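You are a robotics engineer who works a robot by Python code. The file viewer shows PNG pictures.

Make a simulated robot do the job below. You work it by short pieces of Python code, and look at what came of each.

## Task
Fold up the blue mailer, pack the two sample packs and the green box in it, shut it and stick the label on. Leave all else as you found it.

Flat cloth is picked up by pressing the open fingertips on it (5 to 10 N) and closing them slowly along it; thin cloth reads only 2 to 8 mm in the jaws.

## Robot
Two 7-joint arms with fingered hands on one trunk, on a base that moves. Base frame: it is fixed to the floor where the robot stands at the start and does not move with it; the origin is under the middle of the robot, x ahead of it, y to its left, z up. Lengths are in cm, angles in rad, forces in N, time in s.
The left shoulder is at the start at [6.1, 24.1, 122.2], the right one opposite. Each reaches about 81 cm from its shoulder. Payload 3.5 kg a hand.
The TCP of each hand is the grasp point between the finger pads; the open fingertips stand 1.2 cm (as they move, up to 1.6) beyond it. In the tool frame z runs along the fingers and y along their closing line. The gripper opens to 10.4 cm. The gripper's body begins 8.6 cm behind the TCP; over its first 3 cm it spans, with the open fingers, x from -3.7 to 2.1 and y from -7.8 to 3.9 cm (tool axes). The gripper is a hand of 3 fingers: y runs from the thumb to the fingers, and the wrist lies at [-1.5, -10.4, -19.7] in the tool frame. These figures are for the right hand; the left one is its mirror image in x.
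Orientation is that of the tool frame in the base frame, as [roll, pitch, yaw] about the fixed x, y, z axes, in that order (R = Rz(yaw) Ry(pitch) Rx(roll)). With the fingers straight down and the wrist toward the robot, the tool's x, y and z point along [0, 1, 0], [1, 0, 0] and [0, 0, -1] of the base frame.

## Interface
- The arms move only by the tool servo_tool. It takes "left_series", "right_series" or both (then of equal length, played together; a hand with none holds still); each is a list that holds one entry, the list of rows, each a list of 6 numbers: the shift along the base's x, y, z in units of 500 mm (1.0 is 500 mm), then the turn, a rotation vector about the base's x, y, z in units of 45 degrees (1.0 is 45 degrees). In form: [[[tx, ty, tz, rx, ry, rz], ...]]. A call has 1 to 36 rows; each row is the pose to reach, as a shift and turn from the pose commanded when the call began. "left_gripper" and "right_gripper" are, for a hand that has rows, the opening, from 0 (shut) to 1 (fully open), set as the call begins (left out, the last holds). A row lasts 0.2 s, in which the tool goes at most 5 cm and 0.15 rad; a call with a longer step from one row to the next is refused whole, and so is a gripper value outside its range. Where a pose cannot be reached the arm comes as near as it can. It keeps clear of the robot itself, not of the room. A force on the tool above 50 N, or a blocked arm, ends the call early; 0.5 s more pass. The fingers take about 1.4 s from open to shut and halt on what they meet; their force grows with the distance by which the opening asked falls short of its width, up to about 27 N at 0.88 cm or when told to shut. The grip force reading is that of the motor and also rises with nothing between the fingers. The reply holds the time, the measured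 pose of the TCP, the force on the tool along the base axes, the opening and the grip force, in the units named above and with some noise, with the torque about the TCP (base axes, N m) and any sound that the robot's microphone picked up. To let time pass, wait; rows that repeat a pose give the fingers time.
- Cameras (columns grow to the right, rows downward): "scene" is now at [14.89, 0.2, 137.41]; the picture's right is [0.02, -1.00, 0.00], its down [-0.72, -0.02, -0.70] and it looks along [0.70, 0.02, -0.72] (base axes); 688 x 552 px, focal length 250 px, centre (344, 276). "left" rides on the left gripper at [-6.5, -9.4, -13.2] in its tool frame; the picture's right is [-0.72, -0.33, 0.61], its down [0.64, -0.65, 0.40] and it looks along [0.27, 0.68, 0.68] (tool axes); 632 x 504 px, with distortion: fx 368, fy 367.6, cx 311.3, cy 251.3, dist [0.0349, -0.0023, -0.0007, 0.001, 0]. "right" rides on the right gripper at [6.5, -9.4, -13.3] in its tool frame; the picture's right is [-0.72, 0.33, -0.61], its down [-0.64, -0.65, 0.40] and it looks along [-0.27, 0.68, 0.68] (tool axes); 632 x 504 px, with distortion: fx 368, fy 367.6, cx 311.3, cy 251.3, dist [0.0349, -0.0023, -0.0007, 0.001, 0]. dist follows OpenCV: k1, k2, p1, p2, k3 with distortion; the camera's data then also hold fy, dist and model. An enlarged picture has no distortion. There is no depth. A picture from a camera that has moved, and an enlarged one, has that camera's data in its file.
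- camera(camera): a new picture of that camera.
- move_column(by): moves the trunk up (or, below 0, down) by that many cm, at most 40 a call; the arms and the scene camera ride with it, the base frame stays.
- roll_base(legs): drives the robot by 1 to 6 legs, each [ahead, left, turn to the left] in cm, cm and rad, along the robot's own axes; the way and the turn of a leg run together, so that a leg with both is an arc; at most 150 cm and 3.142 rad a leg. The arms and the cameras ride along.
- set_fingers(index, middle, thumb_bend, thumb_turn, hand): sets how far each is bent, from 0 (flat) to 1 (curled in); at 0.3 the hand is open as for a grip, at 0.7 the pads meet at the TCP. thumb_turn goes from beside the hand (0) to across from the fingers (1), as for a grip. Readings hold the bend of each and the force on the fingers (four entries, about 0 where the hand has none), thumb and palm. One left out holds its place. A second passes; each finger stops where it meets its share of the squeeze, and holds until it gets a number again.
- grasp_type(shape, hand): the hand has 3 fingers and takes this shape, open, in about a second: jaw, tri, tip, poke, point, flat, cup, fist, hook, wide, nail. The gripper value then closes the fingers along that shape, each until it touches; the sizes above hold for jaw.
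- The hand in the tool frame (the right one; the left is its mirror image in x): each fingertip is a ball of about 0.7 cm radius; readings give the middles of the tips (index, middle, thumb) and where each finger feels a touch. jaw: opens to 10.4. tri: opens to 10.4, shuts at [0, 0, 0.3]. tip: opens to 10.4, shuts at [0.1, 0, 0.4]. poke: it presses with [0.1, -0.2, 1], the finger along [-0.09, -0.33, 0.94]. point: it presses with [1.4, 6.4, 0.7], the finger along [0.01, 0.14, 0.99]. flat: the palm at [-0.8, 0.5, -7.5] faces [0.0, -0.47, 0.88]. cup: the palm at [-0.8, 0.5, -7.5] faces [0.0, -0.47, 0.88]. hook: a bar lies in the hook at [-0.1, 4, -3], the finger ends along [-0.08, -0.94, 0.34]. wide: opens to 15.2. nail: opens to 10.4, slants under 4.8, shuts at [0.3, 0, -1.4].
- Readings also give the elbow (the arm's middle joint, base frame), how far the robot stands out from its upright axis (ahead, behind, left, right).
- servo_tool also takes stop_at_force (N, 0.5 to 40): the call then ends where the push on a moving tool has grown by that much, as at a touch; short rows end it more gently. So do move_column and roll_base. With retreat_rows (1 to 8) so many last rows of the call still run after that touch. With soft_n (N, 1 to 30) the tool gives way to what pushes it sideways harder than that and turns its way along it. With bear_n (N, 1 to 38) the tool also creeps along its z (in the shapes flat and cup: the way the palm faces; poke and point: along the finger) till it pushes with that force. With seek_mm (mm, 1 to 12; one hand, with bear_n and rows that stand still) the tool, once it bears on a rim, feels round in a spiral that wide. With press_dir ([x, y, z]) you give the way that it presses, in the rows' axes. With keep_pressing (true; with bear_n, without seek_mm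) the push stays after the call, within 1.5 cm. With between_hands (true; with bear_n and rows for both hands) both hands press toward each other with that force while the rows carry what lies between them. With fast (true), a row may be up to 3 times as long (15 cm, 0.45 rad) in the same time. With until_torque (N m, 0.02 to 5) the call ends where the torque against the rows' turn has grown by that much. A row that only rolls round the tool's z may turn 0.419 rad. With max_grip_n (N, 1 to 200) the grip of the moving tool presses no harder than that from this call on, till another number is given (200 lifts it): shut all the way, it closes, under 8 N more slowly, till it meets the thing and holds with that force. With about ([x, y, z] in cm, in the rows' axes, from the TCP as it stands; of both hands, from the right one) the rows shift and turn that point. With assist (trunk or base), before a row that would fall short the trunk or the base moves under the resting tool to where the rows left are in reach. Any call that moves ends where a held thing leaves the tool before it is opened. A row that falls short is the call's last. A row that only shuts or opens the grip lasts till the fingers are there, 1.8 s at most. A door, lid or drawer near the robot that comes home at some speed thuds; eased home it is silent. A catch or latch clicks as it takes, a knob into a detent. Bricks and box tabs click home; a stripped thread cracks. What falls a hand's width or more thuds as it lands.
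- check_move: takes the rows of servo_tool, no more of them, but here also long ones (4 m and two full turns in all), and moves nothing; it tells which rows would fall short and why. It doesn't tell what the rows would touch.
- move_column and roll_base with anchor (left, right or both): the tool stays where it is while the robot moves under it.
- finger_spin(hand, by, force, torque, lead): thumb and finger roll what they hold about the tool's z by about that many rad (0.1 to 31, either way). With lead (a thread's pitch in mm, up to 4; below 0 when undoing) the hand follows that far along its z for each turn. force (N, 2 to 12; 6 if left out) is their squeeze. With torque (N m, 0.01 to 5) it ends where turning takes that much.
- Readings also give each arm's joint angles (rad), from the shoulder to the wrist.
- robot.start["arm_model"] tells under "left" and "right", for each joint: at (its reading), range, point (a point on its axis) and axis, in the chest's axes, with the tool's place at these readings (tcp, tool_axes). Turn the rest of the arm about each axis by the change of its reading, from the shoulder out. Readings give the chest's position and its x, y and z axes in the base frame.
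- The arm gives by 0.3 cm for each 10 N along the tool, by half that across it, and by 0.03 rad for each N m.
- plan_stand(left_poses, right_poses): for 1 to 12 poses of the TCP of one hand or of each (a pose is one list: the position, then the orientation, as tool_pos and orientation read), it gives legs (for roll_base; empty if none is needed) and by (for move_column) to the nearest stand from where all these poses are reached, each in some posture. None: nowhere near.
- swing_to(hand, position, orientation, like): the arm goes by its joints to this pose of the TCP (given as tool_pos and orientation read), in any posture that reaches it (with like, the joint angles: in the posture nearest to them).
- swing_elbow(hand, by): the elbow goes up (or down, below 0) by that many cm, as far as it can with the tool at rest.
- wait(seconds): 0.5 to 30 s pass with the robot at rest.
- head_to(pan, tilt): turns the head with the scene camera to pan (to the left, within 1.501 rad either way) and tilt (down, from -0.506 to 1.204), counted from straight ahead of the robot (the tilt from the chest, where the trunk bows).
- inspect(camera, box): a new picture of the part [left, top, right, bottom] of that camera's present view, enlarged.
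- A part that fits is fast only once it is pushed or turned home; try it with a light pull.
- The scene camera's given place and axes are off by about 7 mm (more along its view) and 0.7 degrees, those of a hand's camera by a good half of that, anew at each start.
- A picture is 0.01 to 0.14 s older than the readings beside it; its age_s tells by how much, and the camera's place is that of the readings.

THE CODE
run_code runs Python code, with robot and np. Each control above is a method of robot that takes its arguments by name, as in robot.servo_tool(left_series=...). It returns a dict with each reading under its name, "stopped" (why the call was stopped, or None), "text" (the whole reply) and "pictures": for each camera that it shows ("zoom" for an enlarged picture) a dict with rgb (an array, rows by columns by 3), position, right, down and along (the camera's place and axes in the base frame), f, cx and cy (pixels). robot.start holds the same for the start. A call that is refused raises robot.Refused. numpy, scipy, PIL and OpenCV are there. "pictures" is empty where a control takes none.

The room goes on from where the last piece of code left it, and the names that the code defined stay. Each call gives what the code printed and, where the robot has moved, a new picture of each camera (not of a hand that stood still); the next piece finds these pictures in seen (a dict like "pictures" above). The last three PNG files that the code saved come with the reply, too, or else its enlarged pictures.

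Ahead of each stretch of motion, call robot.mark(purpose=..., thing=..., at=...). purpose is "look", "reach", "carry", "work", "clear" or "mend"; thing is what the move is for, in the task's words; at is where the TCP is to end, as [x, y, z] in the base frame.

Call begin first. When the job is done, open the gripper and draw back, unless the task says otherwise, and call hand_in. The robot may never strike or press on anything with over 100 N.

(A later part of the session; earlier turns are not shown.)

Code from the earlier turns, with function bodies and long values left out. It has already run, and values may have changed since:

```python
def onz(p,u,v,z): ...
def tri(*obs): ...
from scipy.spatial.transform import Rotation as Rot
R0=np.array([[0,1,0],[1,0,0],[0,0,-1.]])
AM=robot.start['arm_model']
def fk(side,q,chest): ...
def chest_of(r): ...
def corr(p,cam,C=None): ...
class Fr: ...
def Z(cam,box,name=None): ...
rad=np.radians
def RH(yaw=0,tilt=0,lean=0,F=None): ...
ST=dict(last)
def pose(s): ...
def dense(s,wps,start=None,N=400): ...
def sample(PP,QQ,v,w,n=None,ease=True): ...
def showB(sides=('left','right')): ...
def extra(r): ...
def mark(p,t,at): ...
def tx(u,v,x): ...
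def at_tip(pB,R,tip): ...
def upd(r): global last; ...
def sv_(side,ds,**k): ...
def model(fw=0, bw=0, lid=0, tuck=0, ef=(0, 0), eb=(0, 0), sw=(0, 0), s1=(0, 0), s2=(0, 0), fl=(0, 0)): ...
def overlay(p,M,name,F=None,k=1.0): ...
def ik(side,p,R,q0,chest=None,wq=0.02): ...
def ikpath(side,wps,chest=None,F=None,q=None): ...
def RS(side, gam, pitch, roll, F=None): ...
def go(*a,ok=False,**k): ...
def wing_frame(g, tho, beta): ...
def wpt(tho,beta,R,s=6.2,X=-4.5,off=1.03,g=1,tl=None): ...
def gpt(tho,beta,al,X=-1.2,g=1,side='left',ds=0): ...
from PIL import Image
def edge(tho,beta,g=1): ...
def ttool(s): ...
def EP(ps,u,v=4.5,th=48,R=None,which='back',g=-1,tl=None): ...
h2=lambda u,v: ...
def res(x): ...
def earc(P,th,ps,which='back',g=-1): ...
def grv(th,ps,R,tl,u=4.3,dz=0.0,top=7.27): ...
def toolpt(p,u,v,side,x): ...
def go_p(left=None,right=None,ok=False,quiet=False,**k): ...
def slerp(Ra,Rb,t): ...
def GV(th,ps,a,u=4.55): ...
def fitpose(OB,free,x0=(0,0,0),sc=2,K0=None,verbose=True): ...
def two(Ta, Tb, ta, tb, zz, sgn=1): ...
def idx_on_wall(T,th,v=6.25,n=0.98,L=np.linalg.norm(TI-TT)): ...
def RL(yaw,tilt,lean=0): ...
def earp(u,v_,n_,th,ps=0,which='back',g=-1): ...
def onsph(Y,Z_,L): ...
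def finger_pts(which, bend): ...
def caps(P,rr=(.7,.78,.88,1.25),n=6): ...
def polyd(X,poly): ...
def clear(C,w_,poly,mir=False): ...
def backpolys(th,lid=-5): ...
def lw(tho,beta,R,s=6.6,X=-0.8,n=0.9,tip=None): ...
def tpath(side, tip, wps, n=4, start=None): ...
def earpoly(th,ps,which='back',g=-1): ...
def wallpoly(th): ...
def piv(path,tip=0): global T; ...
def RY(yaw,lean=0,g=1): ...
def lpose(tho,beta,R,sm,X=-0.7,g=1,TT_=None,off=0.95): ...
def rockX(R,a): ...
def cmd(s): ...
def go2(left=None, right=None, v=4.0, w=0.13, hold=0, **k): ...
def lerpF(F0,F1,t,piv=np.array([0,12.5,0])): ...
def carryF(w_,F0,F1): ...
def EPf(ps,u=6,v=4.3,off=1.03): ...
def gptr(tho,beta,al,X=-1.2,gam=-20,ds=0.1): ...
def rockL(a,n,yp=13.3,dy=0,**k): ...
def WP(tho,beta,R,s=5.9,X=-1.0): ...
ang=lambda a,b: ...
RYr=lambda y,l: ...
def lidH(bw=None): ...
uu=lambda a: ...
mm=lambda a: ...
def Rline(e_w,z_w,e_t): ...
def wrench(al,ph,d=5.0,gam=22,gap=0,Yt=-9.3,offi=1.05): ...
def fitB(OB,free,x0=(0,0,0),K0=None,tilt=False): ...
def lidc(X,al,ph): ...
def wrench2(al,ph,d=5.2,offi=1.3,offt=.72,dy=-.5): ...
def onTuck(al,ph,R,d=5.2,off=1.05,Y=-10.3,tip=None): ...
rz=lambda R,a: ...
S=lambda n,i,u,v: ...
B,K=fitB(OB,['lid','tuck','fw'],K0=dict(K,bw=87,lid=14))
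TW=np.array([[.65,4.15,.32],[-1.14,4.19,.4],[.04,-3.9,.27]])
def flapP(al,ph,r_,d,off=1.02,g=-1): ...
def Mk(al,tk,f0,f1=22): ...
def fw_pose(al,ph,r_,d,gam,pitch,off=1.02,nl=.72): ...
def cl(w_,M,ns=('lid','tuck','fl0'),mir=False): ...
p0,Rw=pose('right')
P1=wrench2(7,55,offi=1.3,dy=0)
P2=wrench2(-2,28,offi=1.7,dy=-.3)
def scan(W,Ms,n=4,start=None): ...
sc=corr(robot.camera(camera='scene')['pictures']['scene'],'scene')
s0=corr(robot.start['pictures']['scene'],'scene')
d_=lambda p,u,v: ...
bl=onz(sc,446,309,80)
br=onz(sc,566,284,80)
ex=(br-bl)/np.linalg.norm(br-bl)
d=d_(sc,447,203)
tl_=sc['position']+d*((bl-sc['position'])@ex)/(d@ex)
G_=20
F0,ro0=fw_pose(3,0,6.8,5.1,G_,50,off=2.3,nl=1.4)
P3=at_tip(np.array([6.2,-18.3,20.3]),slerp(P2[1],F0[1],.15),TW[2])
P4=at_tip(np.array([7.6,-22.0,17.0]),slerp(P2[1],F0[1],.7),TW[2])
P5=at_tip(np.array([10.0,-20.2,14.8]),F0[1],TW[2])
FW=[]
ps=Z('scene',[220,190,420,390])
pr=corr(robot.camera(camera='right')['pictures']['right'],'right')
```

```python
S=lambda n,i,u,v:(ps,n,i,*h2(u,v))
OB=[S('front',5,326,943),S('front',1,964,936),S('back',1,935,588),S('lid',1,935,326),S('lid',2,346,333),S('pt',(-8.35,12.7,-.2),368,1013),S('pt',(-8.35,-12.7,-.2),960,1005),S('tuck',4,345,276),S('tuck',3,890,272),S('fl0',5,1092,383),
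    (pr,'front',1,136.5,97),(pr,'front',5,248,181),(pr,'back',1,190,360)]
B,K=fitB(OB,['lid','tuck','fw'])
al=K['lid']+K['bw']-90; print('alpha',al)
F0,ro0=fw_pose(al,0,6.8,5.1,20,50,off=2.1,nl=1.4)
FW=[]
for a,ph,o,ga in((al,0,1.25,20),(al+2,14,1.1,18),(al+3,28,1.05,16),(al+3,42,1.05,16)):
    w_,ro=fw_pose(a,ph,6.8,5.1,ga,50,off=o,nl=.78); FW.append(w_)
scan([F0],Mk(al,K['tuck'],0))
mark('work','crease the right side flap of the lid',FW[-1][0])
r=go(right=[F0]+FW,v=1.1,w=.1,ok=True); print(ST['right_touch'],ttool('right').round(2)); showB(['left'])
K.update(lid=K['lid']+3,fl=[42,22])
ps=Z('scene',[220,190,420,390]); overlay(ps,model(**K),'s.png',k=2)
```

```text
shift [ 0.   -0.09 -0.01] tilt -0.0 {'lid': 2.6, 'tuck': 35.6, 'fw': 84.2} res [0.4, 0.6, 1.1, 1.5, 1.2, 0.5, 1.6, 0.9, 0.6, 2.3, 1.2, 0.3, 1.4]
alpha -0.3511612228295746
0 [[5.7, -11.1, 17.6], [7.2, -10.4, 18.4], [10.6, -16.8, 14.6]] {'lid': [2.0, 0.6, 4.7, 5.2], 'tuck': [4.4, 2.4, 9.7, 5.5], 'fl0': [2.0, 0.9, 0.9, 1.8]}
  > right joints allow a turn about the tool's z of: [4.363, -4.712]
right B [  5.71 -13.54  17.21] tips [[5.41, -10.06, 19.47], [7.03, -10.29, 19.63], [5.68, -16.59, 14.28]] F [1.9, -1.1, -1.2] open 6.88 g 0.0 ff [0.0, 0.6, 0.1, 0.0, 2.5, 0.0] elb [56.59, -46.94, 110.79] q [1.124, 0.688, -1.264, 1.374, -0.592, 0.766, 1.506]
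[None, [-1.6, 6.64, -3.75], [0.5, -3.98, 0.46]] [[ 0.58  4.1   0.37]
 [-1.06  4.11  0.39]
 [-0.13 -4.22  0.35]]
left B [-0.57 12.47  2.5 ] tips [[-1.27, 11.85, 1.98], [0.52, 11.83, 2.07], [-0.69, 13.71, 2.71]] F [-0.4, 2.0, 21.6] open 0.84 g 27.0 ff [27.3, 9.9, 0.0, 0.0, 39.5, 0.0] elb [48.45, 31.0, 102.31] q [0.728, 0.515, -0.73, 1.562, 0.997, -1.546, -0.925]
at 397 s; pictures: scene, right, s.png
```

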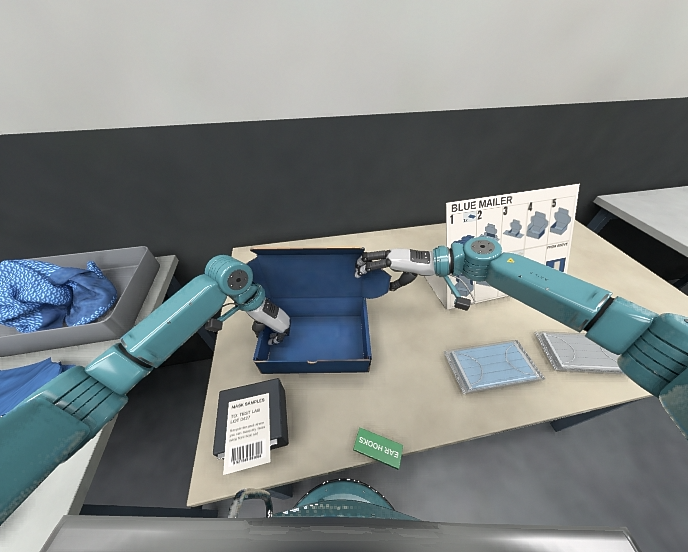

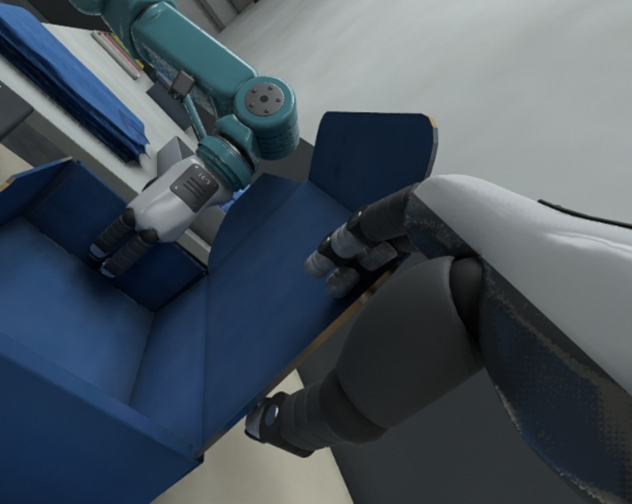

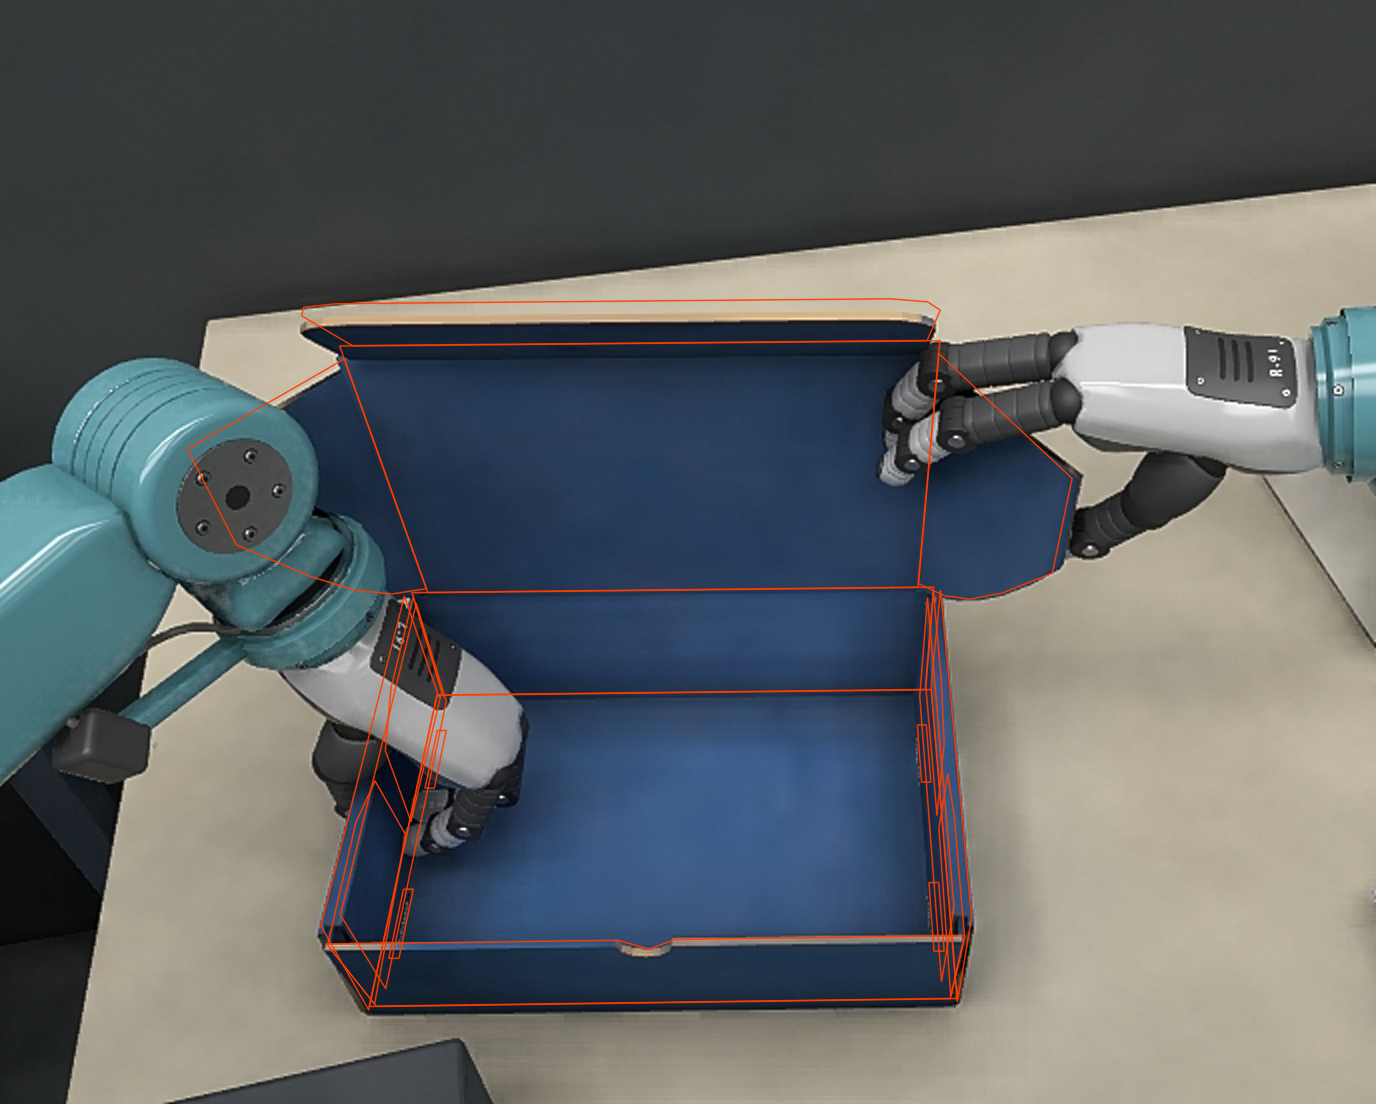

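```python
FW=[at_tip(flapP(4,ph,7.0,5.1,1.05),RS('right',16,pi,-98),TW[2]) for ph,pi in((56,48),(70,46),(85,43),(100,40))]
mark('work','crease the right side flap of the lid',FW[-1][0])
r=go(right=FW,v=1.2,w=.1,ok=True); print(ST['right_touch'],ttool('right').round(2)); showB(['left'])
K.update(lid=7,fl=[100,22])
ps=Z('scene',[220,190,420,390]); overlay(ps,model(**K),'s.png',k=2)
pp=Z('scene',[430,310,660,410],'p.png')
```

```text
> right joints allow a turn about the tool's z of: [3.665, -4.363]
right B [ 3.   -9.47 17.54] tips [[2.67, -6.41, 20.34], [4.23, -6.7, 20.45], [2.86, -11.93, 14.17]] F [0.7, -2.4, -0.8] open 6.8 g 0.1 ff [0.0, 0.0, 0.0, 0.0, 1.9, 0.0] elb [54.6, -46.26, 107.22] q [0.951, 0.658, -1.148, 1.484, -0.506, 0.672, 1.36]
[None, None, [0.2, -3.85, 0.85]] [[ 0.58  4.1   0.37]
 [-1.01  4.06  0.42]
 [ 0.05 -4.16  0.34]]
left B [-0.57 12.47  2.5 ] tips [[-1.27, 11.85, 1.98], [0.52, 11.83, 2.07], [-0.69, 13.71, 2.71]] F [-0.5, 0.6, 20.6] open 0.84 g 27.5 ff [27.4, 9.9, 0.0, 0.0, 39.5, 0.0] elb [48.45, 31.0, 102.31] q [0.728, 0.515, -0.73, 1.56, 0.997, -1.546, -0.925]
at 398 s; pictures: scene, right, s.png, p.png
```

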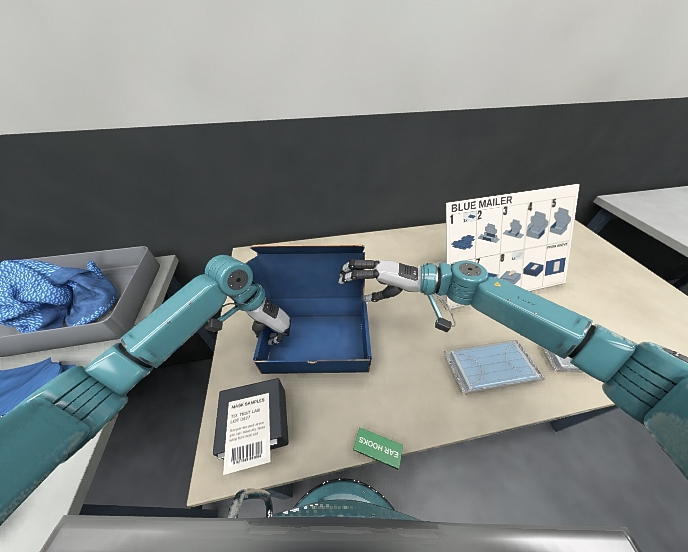

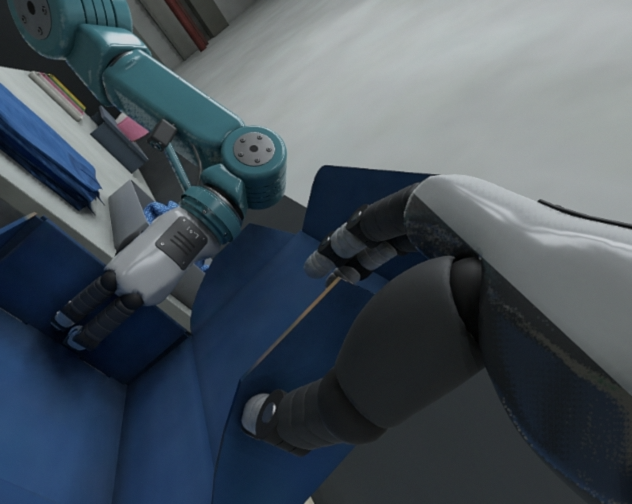

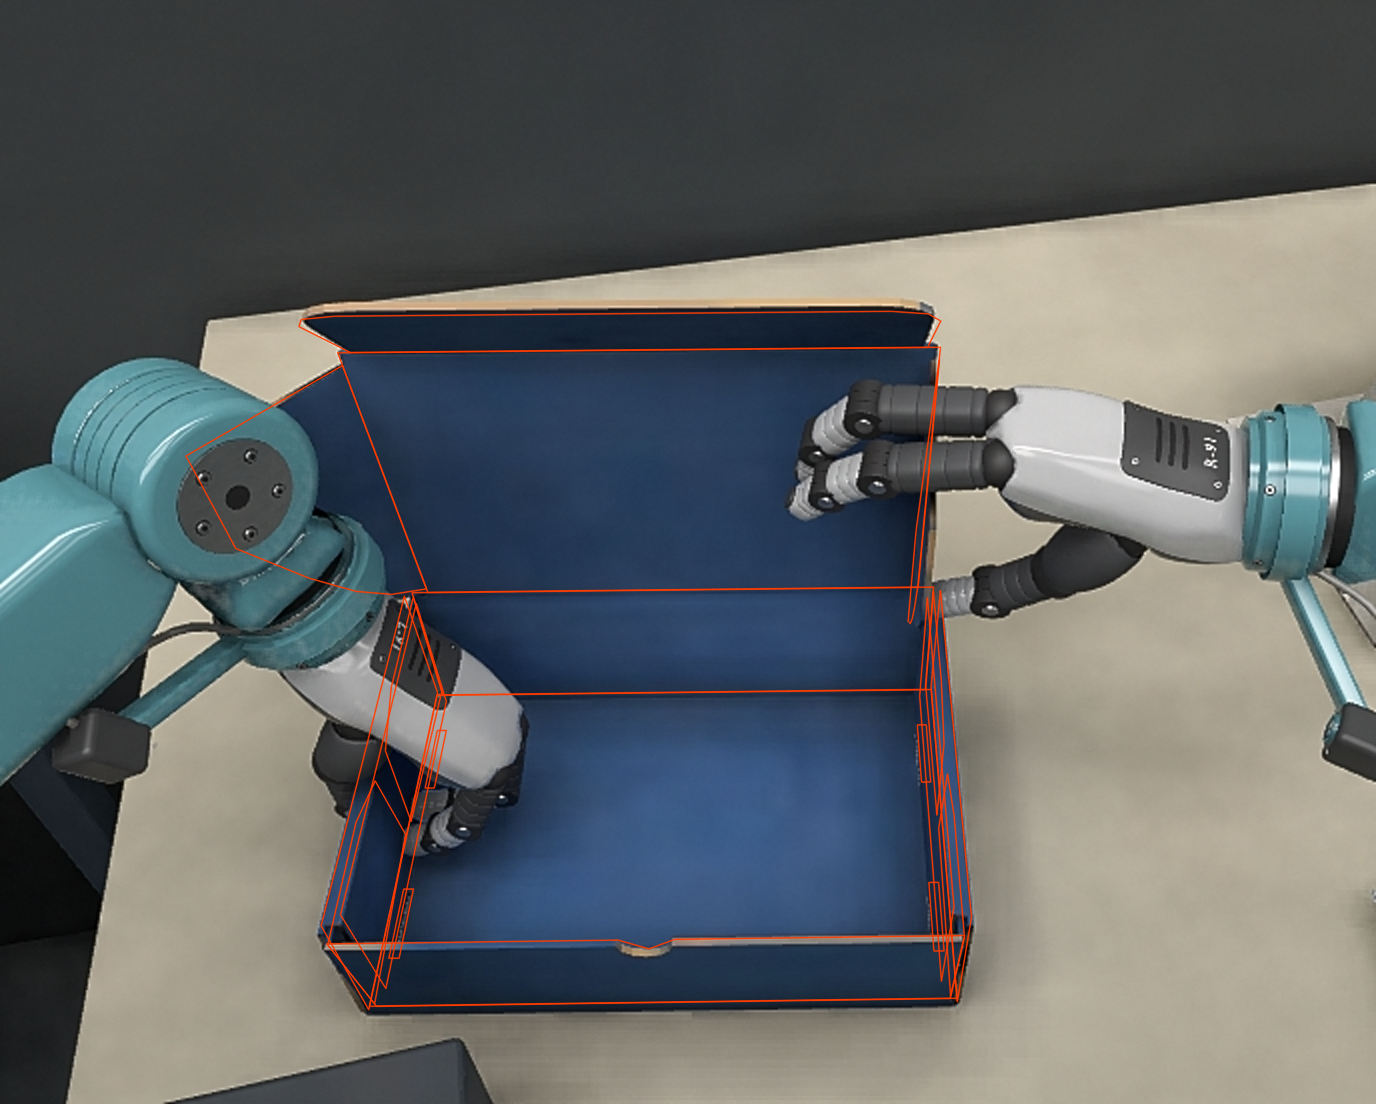

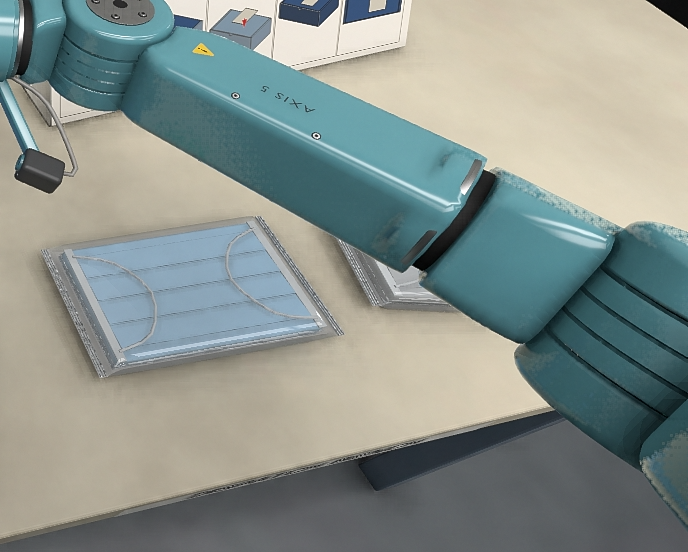

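```python
Rx=pose('right')[1]
E1=at_tip(np.array([3.6,-14.6,15.0]),Rx,TW[2]); E2=at_tip(np.array([4.4,-17.6,17.5]),Rx,TW[2]); E3=at_tip(np.array([2.0,-23.5,22.5]),Rx,TW[2])
scan([E1,E2,E3],[Mk(2,36,72),Mk(1,36,48),Mk(1,36,48)])
# blue pack from the zoom
cs=[onz(pp,u,v,80.8) for u,v in((40,250),(260,216),(343,334),(103,378))]
cs=np.array(cs); print(cs.round(1),np.linalg.norm(cs-np.roll(cs,1,0),axis=1).round(1))
cb=cs.mean(0); ax=(cs[0]+cs[3]-cs[1]-cs[2]); hb=np.degrees(np.arctan2(ax[1],ax[0]))-90; print(cb,hb)
Rz_=lambda h:Rot.from_euler('z',rad(h)).as_matrix()@R0
PB=(np.array([cb[0]-1,cb[1]+1,94.]),Rz_(hb))
mid=(B.w([-2,-31,23]),slerp(Rx,PB[1],.45))
ikpath('right',[E1,E2,E3,mid,PB,(np.array([cb[0],cb[1],81.2]),Rz_(hb))])
pL,RL=pose('left')
L1=(pL+[0,0,4.0],slerp(RL,RY(-90,0),.3)); L2=(B.w([-1,13.8,11.5]),RY(-85,-3))
RLw=RS('left',0,28,0)
TLn=TW*[-1,1,1]
L3=at_tip(np.array([6,22.5,17.5]),RLw,TLn[1])
Lm=(B.w([-1,18.5,15.5]),slerp(L2[1],RLw,.45))
for w_ in(L1,L2,Lm,L3): print(B.b(w_[0]+TLn@w_[1].T).round(1).tolist(),cl(w_,Mk(0,36,48),('lid','tuck','fl1'),True))
ikpath('left',[L1,L2,Lm,L3])
```

```text
0 [[3.3, -9.2, 21.0], [5.1, -9.4, 21.2], [3.6, -14.6, 15.0]] {'lid': [3.9, 2.1, 4.4, 5.4], 'tuck': [3.6, 1.2, 9.4, 4.8], 'fl0': [1.5, 1.5, -0.9, 2.4]}
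1 [[4.1, -12.2, 23.5], [5.9, -12.4, 23.7], [4.4, -17.6, 17.5]] {'lid': [3.3, 1.6, 5.0, 7.4], 'tuck': [2.8, 1.2, 8.9, 6.9], 'fl0': [2.0, 0.8, -0.8, 2.9]}
2 [[1.7, -18.1, 28.5], [3.5, -18.3, 28.7], [2.0, -23.5, 22.5]] {'lid': [4.4, 3.0, 7.8, 11.5], 'tuck': [3.2, 2.4, 9.5, 10.3], 'fl0': [2.8, 2.2, 2.1, 6.6]}
[[ 72.  -29.9  80.8]
 [ 76.5 -49.6  80.8]
 [ 66.4 -51.8  80.8]
 [ 61.9 -32.4  80.8]] [10.4 20.2 10.3 19.9]
[ 69.22 -40.92  80.8 ] 12.912082291901342
tcp [  3.7 -12.3  18.1] err 0.0 0 q [ 0.96  0.7  -1.12  1.46 -0.48  0.74  1.36] elb [-23. -48.  28.] wr [  1. -34.  23.] d 47
tcp [  4.5 -15.3  20.6] err 0.0 0 q [ 1.    0.76 -1.11  1.45 -0.46  0.8   1.4 ] elb [-23. -50.  29.] wr [  1. -37.  26.] d 47
tcp [  2.1 -21.2  25.6] err 0.0 0 q [ 1.02  0.97 -1.05  1.6  -0.4   0.86  1.47] elb [-27. -54.  33.] wr [ -1. -43.  31.] d 45
tcp [ -2. -31.  23.] err 0.0 0 q [ 1.12  1.44 -1.24  2.07 -1.01  0.37  2.41] elb [-37. -60.  40.] wr [-13. -46.  35.] d 35
tcp [ -8.2 -41.6  13.7] err 0.0 0 q [-0.53  2.4  -0.23  2.29 -0.24 -0.43  2.45] elb [-27. -51.  59.] wr [-18. -45.  33.] d 29
tcp [ -7.3 -42.6   0.9] err 0.0 0 q [-1.12  2.31  0.06  1.98 -0.43 -0.57  2.53] elb [-22. -53.  47.] wr [-17. -46.  21.] d 37
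[[-1.3, 8.5, 5.2], [0.5, 8.5, 5.1], [-0.6, 16.3, 7.2]] {'lid': [8.7, 6.5, 8.1, 6.1], 'tuck': [13.1, 11.6, 11.0, 7.4], 'fl1': [9.1, 7.2, 5.4, 4.7]}
[[-1.3, 9.6, 11.0], [0.5, 9.8, 10.9], [-1.4, 17.7, 11.4]] {'lid': [8.8, 6.6, 10.0, 6.3], 'tuck': [9.7, 7.8, 10.3, 6.8], 'fl1': [8.2, 6.2, 5.8, 4.6]}
[[1.2, 15.0, 16.3], [2.5, 15.9, 15.4], [-3.7, 21.2, 14.6]] {'lid': [7.1, 5.5, 14.6, 10.4], 'tuck': [8.5, 7.2, 15.4, 10.1], 'fl1': [3.0, 0.8, 9.4, 4.4]}
[[6.0, 21.7, 19.1], [6.0, 22.5, 17.5], [-2.1, 22.1, 18.6]] {'lid': [9.6, 10.3, 14.0, 17.6], 'tuck': [11.0, 12.4, 15.1, 17.9], 'fl1': [3.0, 3.8, 8.3, 11.2]}
tcp [-0.6 12.5  6.5] err 0.0 0 q [ 0.73  0.56 -0.64  1.63  1.12 -1.59 -0.92] elb [-23.  32.  23.] wr [ 1. 18. 28.] d 44
tcp [-1.  13.8 11.5] err 0.0 0 q [ 0.67  0.65 -0.46  1.73  1.31 -1.57 -0.87] elb [-25.  35.  23.] wr [-0. 23. 32.] d 42
tcp [-1.  18.5 15.5] err 0.0 0 q [ 0.46  0.71 -0.08  1.64  1.58 -1.46 -0.45] elb [-29.  37.  23.] wr [-2. 35. 30.] d 44
tcp [ 1.8 22.3 18.7] err 0.0 0 q [ 0.19  0.62  0.26  1.72  1.57 -1.2   0.28] elb [-35.  36.  19.] wr [-9. 40. 27.] d 42
at 398 s; pictures: none, as the robot has not moved
```

```python
ch=chest_of(ST); qs=np.array(AM['right']['at'])
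def ikq(side,w_,q,ch=None):
    for _ in range(6): q,e,ea,pts=ik(side,w_[0],w_[1],q,ch)
    return q,e,ea,pts
PG=(np.array([74.2,-65.55,81.2]),Rz_(1))
for nm,w_ in(('pre blue',PB),('blue',(np.array([cb[0],cb[1],81.2]),Rz_(hb))),('grey',PG),('over box',(B.w([0,0,12]),RH())),('in box',(B.w([1,0,1.2]),RH()))):
    q,e,ea,pts=ikq('right',w_,qs); print(nm,q.round(2),round(e,1),'elbow',pts[3].round(0),'d %.0f'%np.linalg.norm(pts[5]-pts[1]))
qa=ikq('right',E3,np.array([1.02,0.97,-1.05,1.6,-0.4,0.86,1.47]))[0]; qb=ikq('right',PB,qs)[0]
for t in np.linspace(0,1,9):
    p,R,pts=fk('right',qa*(1-t)+qb*t,ch); print(round(t,2),B.b(p).round(0),'z',(B.R.T@R[:,2]).round(1),'y',(B.R.T@R[:,1]).round(1),'wr',B.b(pts[5]).round(0))
```

```text
pre blue [ 0.06  0.5   0.32  2.29  0.69 -1.64 -0.03] 0.0 elbow [ 36. -46.  97.] d 29
blue [-0.12  0.56  0.13  1.98  0.63 -1.12 -0.07] 0.0 elbow [ 32. -48.  98.] d 37
grey [ 0.27  0.69  0.46  1.13  0.89 -1.11 -0.67] 0.0 elbow [ 41. -51. 102.] d 52
over box [ 0.67 -0.2  -0.87  1.63 -0.18 -1.72  0.82] 0.0 elbow [ 50. -22. 100.] d 44
in box [ 0.56 -0.18 -0.89  1.37 -0.26 -1.38  0.89] 0.0 elbow [ 48. -23.  98.] d 49
0.0 [  2. -21.  26.] z [ 0.2  0.7 -0.6] y [0.  0.7 0.8] wr [ -1. -43.  31.]
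0.12 [  7. -20.  31.] z [ 0.5  0.7 -0.5] y [0.1 0.5 0.9] wr [ -2. -40.  31.]
0.25 [ 11. -22.  34.] z [ 0.7  0.6 -0.4] y [0.2 0.3 0.9] wr [ -3. -39.  32.]
0.38 [ 14. -26.  35.] z [ 0.8  0.4 -0.4] y [0.3 0.2 0.9] wr [ -5. -38.  32.]
0.5 [ 14. -31.  32.] z [ 0.8  0.3 -0.5] y [0.5 0.1 0.9] wr [ -7. -38.  33.]
0.62 [ 12. -35.  28.] z [ 0.7  0.1 -0.7] y [0.7 0.  0.7] wr [ -9. -39.  33.]
0.75 [  8. -38.  22.] z [ 0.5  0.  -0.8] y [0.8 0.  0.5] wr [-12. -41.  34.]
0.88 [  1. -40.  17.] z [ 0.3  0.  -1. ] y [1.  0.  0.3] wr [-15. -43.  34.]
1.0 [ -8. -42.  14.] z [-0.  0. -1.] y [1.  0.1 0. ] wr [-18. -45.  33.]
at 398 s; pictures: none, as the robot has not moved
```

```python
def jpath(side,qa,qb,ts,pull=0.,ch=None):
    ch=ch or chest_of(ST); pa=fk(side,qa,ch)[0]; pb=fk(side,qb,ch)[0]; out=[]
    for t in ts:
        p,R,_=fk(side,qa*(1-t)+qb*t,ch); out.append((p*(1-pull)+pull*(pa*(1-t)+pb*t),R))
    return out
def simq(side,W,v=4,w=.14,q=None,start=None,show=4):
    P,Q=sample(*dense(side,W,start),v,w); q=np.array(ST[side+'_joint angles']) if q is None else q; ch=chest_of(ST); mx=0
    for i,(p,R) in enumerate(zip(P,Q.as_matrix())):
        q0=q
        for _ in range(2): q,e,ea,pts=ik(side,p,R,q,ch)
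        mx=max(mx,np.abs(q-q0).max())
        if i%show==0 or i==len(P)-1: print(i,B.b(p).round(0),'e %.1f'%e,q.round(2),'elb',pts[3].round(0),'d %.0f'%np.linalg.norm(pts[5]-pts[1]))
    print('max step',round(mx,2)); return q
JP=jpath('right',qa,qb,np.linspace(0,1,7)[1:-1],pull=.35)
WRt=[E1,E2,E3]+JP+[PB]
simq('right',WRt)
```

```text
0 [  3. -11.  18.] e 0.0 [ 0.95  0.69 -1.13  1.47 -0.49  0.72  1.36] elb [ 54. -47. 108.] d 47
4 [  2. -21.  27.] e 0.0 [ 0.96  1.   -1.    1.66 -0.36  0.78  1.42] elb [ 50. -54. 112.] d 43
8 [  7. -23.  30.] e 0.0 [ 0.54  0.89 -0.57  1.86 -0.19  0.3   1.08] elb [ 46. -53. 106.] d 39
12 [  8. -30.  28.] e 0.0 [ 0.25  0.8  -0.29  2.1  -0.2  -0.29  1.03] elb [ 41. -52. 102.] d 34
16 [  4. -37.  21.] e 0.0 [ 0.2   1.1  -0.32  2.25  0.15 -0.79  1.04] elb [ 39. -57. 109.] d 30
20 [ -7. -41.  14.] e 0.0 [ 0.14  1.51 -0.38  2.29  0.75 -0.81  0.87] elb [ 38. -61. 120.] d 29
21 [ -8. -42.  14.] e 0.0 [ 0.13  1.55 -0.39  2.29  0.83 -0.81  0.83] elb [ 38. -61. 122.] d 29
max step 0.17
at 398 s; pictures: none, as the robot has not moved
```

```python
mark('clear','right side flap of the lid',E3[0])
r=go(right=[E1,E2,E3],v=3.0)
mark('reach','blue sample pack',PB[0])
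eul=lambda R:[float(x) for x in Rot.from_matrix(R).as_euler('xyz')]
r=upd(robot.swing_to(hand='right',position=[float(x) for x in PB[0]],orientation=eul(PB[1]),like=[float(x) for x in qb])); extra(r); showB()
ps=Z('scene',[220,190,420,390]); K.update(lid=3,fl=[46,22]); overlay(ps,model(**K),'s.png',k=2)
pr=corr(robot.camera(camera='right')['pictures']['right'],'right'); pr['hand']=1; Image.fromarray(pr['rgb']).resize((1264,1008),Image.BICUBIC).save('r.png')
```

```text
> right joints allow a turn about the tool's z of: [4.363, -6.283]
right B [  2.11 -21.    25.73] tips [[1.79, -17.94, 28.53], [3.35, -18.23, 28.64], [2.04, -23.56, 22.37]] F [1.3, -0.5, 0.7] open 6.96 g 0.0 ff [0.1, 0.1, 0.0, 0.1, 0.0, 0.0] elb [51.1, -53.55, 112.77] q [1.025, 0.965, -1.052, 1.593, -0.403, 0.866, 1.47]
left B [-0.57 12.47  2.49] tips [[-1.27, 11.85, 1.97], [0.52, 11.83, 2.06], [-0.69, 13.71, 2.7]] F [-0.4, 0.9, 21.3] open 0.83 g 27.3 ff [26.8, 10.5, 0.0, 0.0, 39.5, 0.1] elb [48.26, 30.89, 102.24] q [0.726, 0.513, -0.731, 1.559, 0.997, -1.545, -0.927]
right B [ -8.09 -41.46  13.55] tips [[-4.13, -40.27, 13.19], [-3.93, -41.85, 13.14], [-12.26, -42.13, 13.27]] F [-0.2, 0.8, 0.4] open 6.96 g 0.0 ff [0.0, 0.0, 0.1, 0.0, 0.0, 0.0] elb [35.74, -46.49, 97.49] q [0.047, 0.517, 0.316, 2.285, 0.702, -1.621, -0.017]
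at 404 s; pictures: scene, right, s.png, r.png
```

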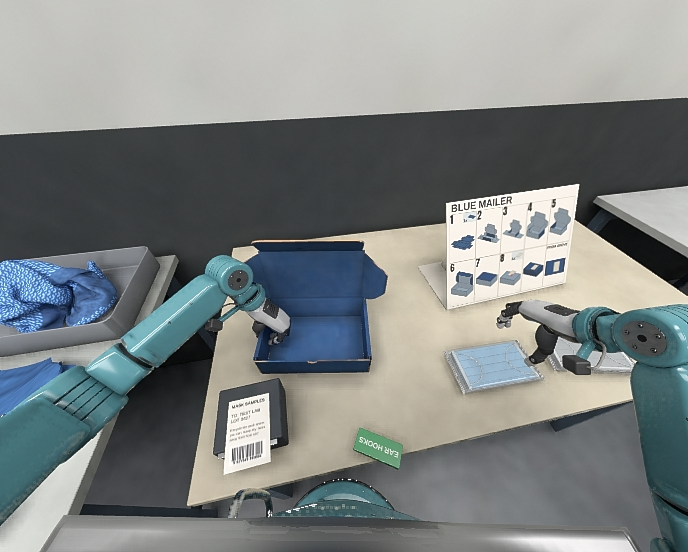

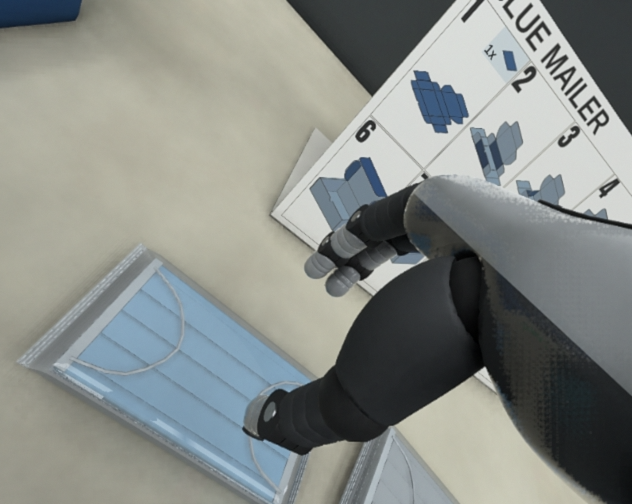

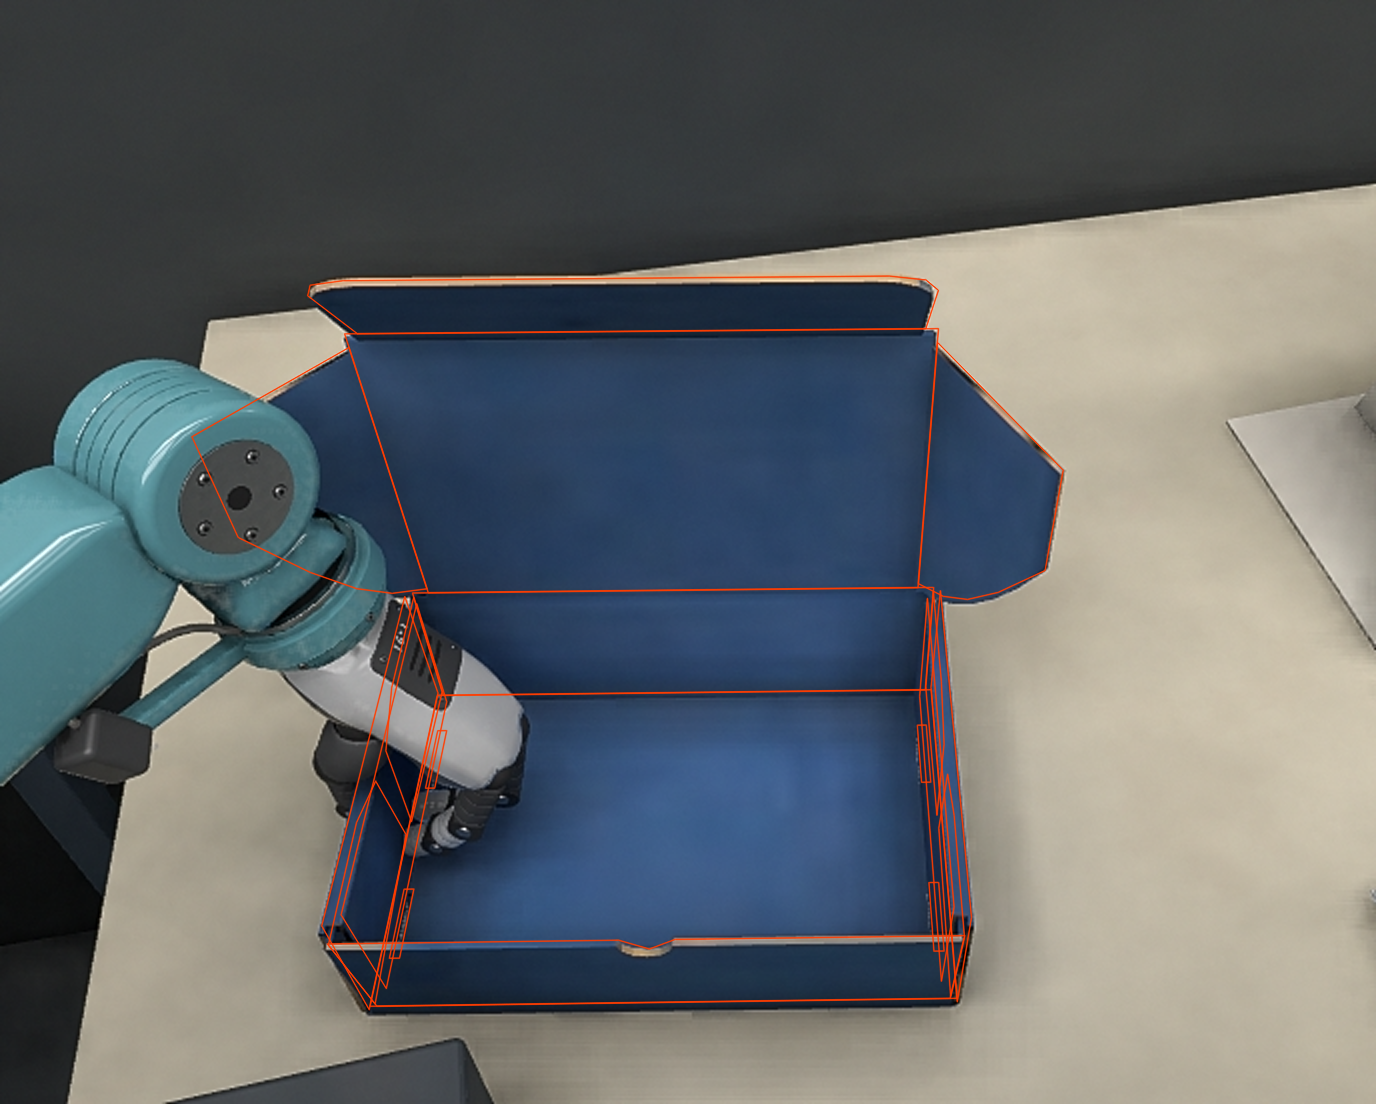

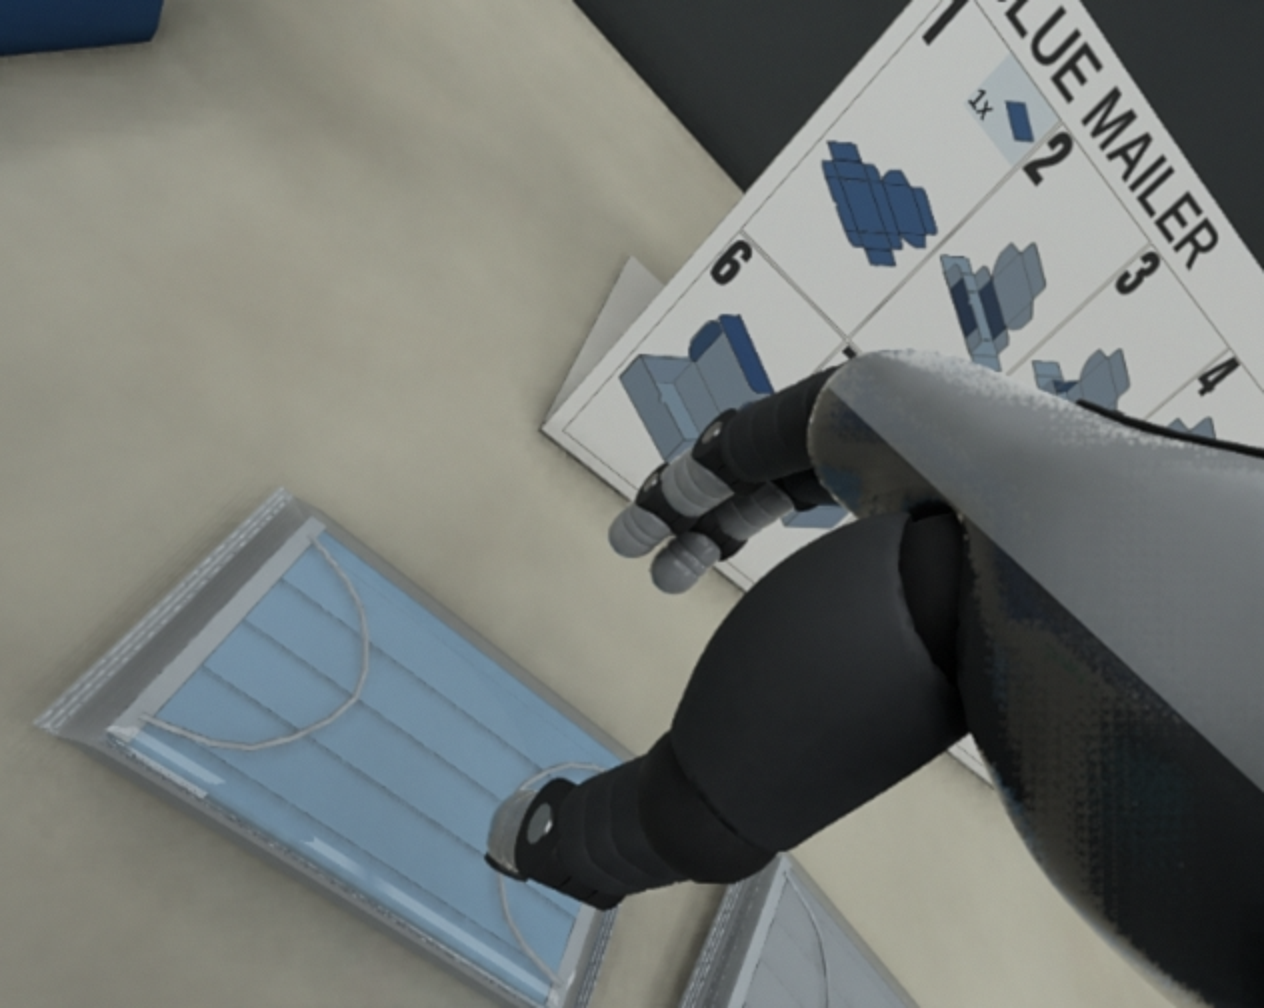

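```python
for nm,a,b in(('crimp far L',(40,250),(283,487)),('crimp near L',(103,378),(33,724)),('loop far L',(77,258),(314,537)),('loop near L',(122,351),(143,719)),('loop near R',(317,322),(562,985)),('strip far L',(71,249),(317,518)),('strip near L',(118,366),(106,733))):
    t=tri((pp,*a),(pr,*h2(*b))); print(nm,t[0].round(2),t[1])
z=Z('right',[0,230,200,420],'r.png')
```

```text
crimp far L [ 72.24 -29.98  80.57] [0.07, 0.07]
crimp near L [ 61.93 -32.31  80.92] [0.06, 0.06]
loop far L [ 71.08 -32.35  81.87] [0.13, 0.13]
loop near L [ 63.71 -33.98  81.59] [0.01, 0.01]
loop near R [ 68.25 -51.53  78.99] [0.16, 0.16]
strip far L [ 71.56 -31.88  82.22] [0.04, 0.04]
strip near L [ 62.92 -33.67  80.9 ] [0.09, 0.09]
at 404 s; pictures: r.png
```

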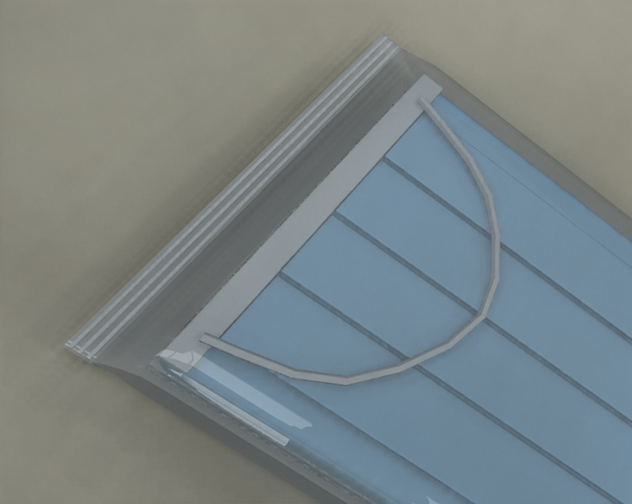

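```python
pL,RL=pose('left')
L1=(pL+[0,0,4.0],slerp(RL,RY(-90,0),.3)); L2=(B.w([-1,13.8,11.5]),RY(-85,-3))
L3=at_tip(np.array([6,22.5,17.5]),RLw,TLn[1]); Lm=(B.w([-1.8,19.8,15.0]),slerp(L2[1],RLw,.45))
P,Q=sample(*dense('left',[L1,L2,Lm,L3]),2,.07); M=Mk(0,36,46)
print(min(min(min(v) for v in cl((p,R),M,('lid','tuck','fl1'),True).values()) for p,R in zip(P,Q.as_matrix())))
GB=(np.array([69.25,-40.92,81.15]),Rz_(12.8))
mark('reach','blue sample pack',GB[0])
r=go2(left=[L1,L2,Lm,L3],right=[(GB[0]+[0,0,5],GB[1]),GB],v=4,w=.14,left_gripper=0.65,right_gripper=0.85)
print(pose('right')[0],ST['right_fingertips'])
pp=Z('scene',[430,310,560,410],'p.png')
```

```text
1.3
  > left joints allow a turn about the tool's z of: [1.571, -2.618]
  > right joints allow a turn about the tool's z of: [1.047, -3.316]
left B [ 1.73 22.79 18.57] tips [[5.76, 21.97, 18.83], [5.75, 22.79, 17.38], [-2.47, 22.63, 18.49]] F [-0.6, -0.1, -0.1] open 6.64 g 0.1 ff [0.0, 0.0, 0.0, 0.0, 0.0, 0.0] elb [35.03, 37.42, 101.27] q [0.187, 0.717, 0.183, 1.674, 1.686, -1.15, 0.246]
right B [ -7.34 -42.73   1.06] tips [[-0.43, -41.16, 1.55], [0.04, -42.87, 1.45], [-14.52, -43.73, 1.49]] F [-0.2, 0.4, 0.3] open 12.91 g 0.0 ff [0.1, 0.0, 0.0, 0.1, 0.0, 0.0] elb [31.34, -43.86, 95.98] q [-0.096, 0.414, 0.239, 1.986, 0.595, -1.21, -0.213]
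[ 69.2  -41.03  81.36] [[0.59, 7.06, -0.47], [-1.17, 7.29, -0.37], [0.02, -7.25, -0.45]]
at 408 s; pictures: scene, right, left, p.png
```

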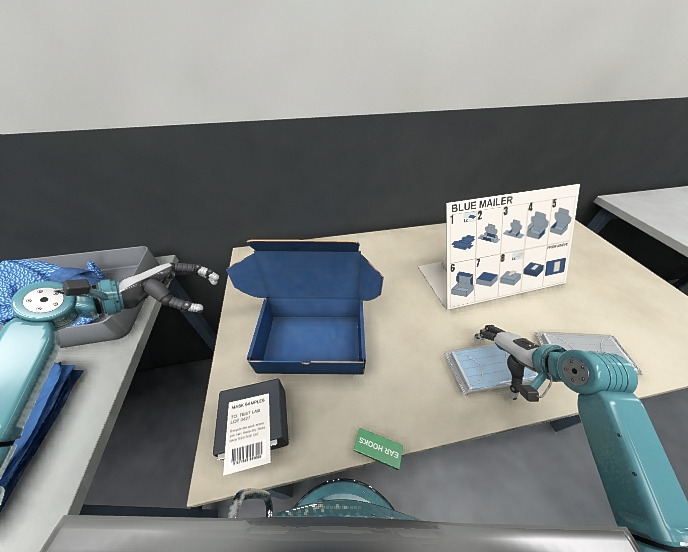

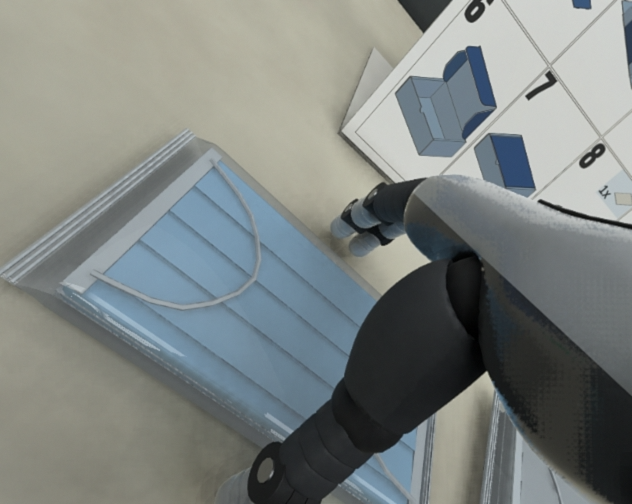

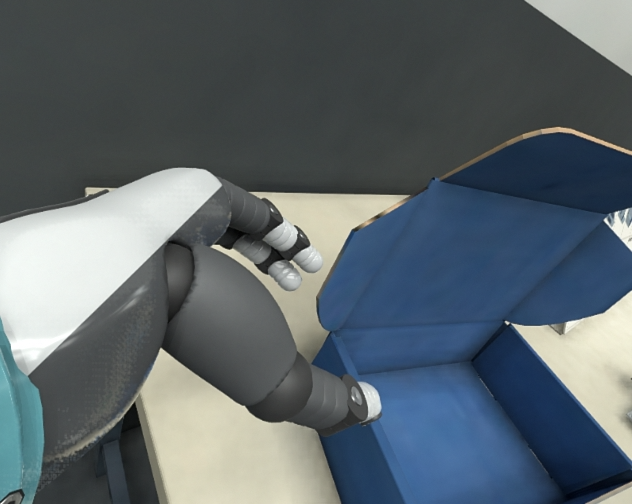

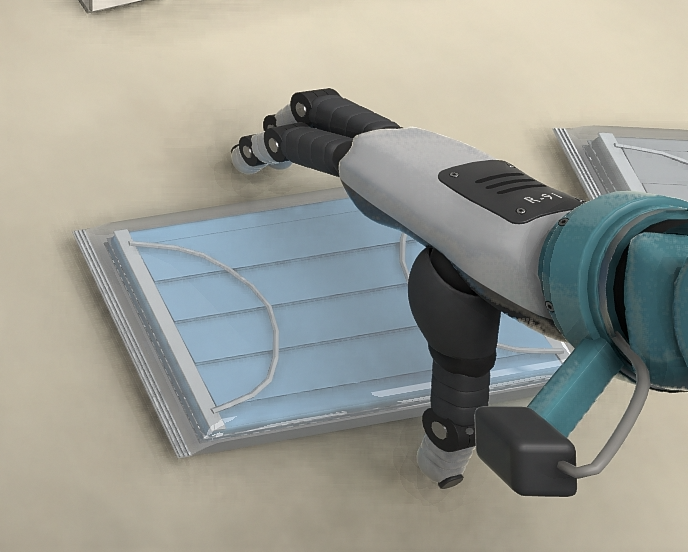

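```python
r=sv_('right',[[0,0,-.1],[0,0,-.2]]+[[0,0,-.2]]*3,right_gripper=0.5,max_grip_n=10); print(pose('right')[0],ST['right_fingertips'])
ps=Z('scene',[220,190,420,390]); overlay(ps,model(**K),'s.png',F=Fr(*B.w([-.1,1.4,0])[:2],B.h-rad(.8),B.o[2]),k=2)
pl=corr(robot.camera(camera='left')['pictures']['left'],'left'); pl['hand']=1; Image.fromarray(pl['rgb']).resize((1264,1008),Image.BICUBIC).save('l.png')
```

```text
> right joints allow a turn about the tool's z of: [0.873, -3.316]
right B [ -7.47 -42.66   0.84] tips [[-3.06, -41.38, 0.54], [-2.68, -43.08, 0.43], [-12.2, -43.31, 0.59]] F [0.6, 0.3, 1.3] open 7.84 g 9.5 ff [0.0, 1.6, 0.0, 0.0, 0.0, 0.1] elb [31.94, -43.71, 95.92] q [-0.098, 0.41, 0.236, 1.984, 0.592, -1.204, -0.215]
touch [None, [-0.87, 4.75, 1.16], None]
[ 69.07 -40.97  81.14] [[0.65, 4.54, 0.32], [-1.08, 4.68, 0.43], [0.02, -4.78, 0.23]]
at 411 s; pictures: scene, right, s.png, l.png
```

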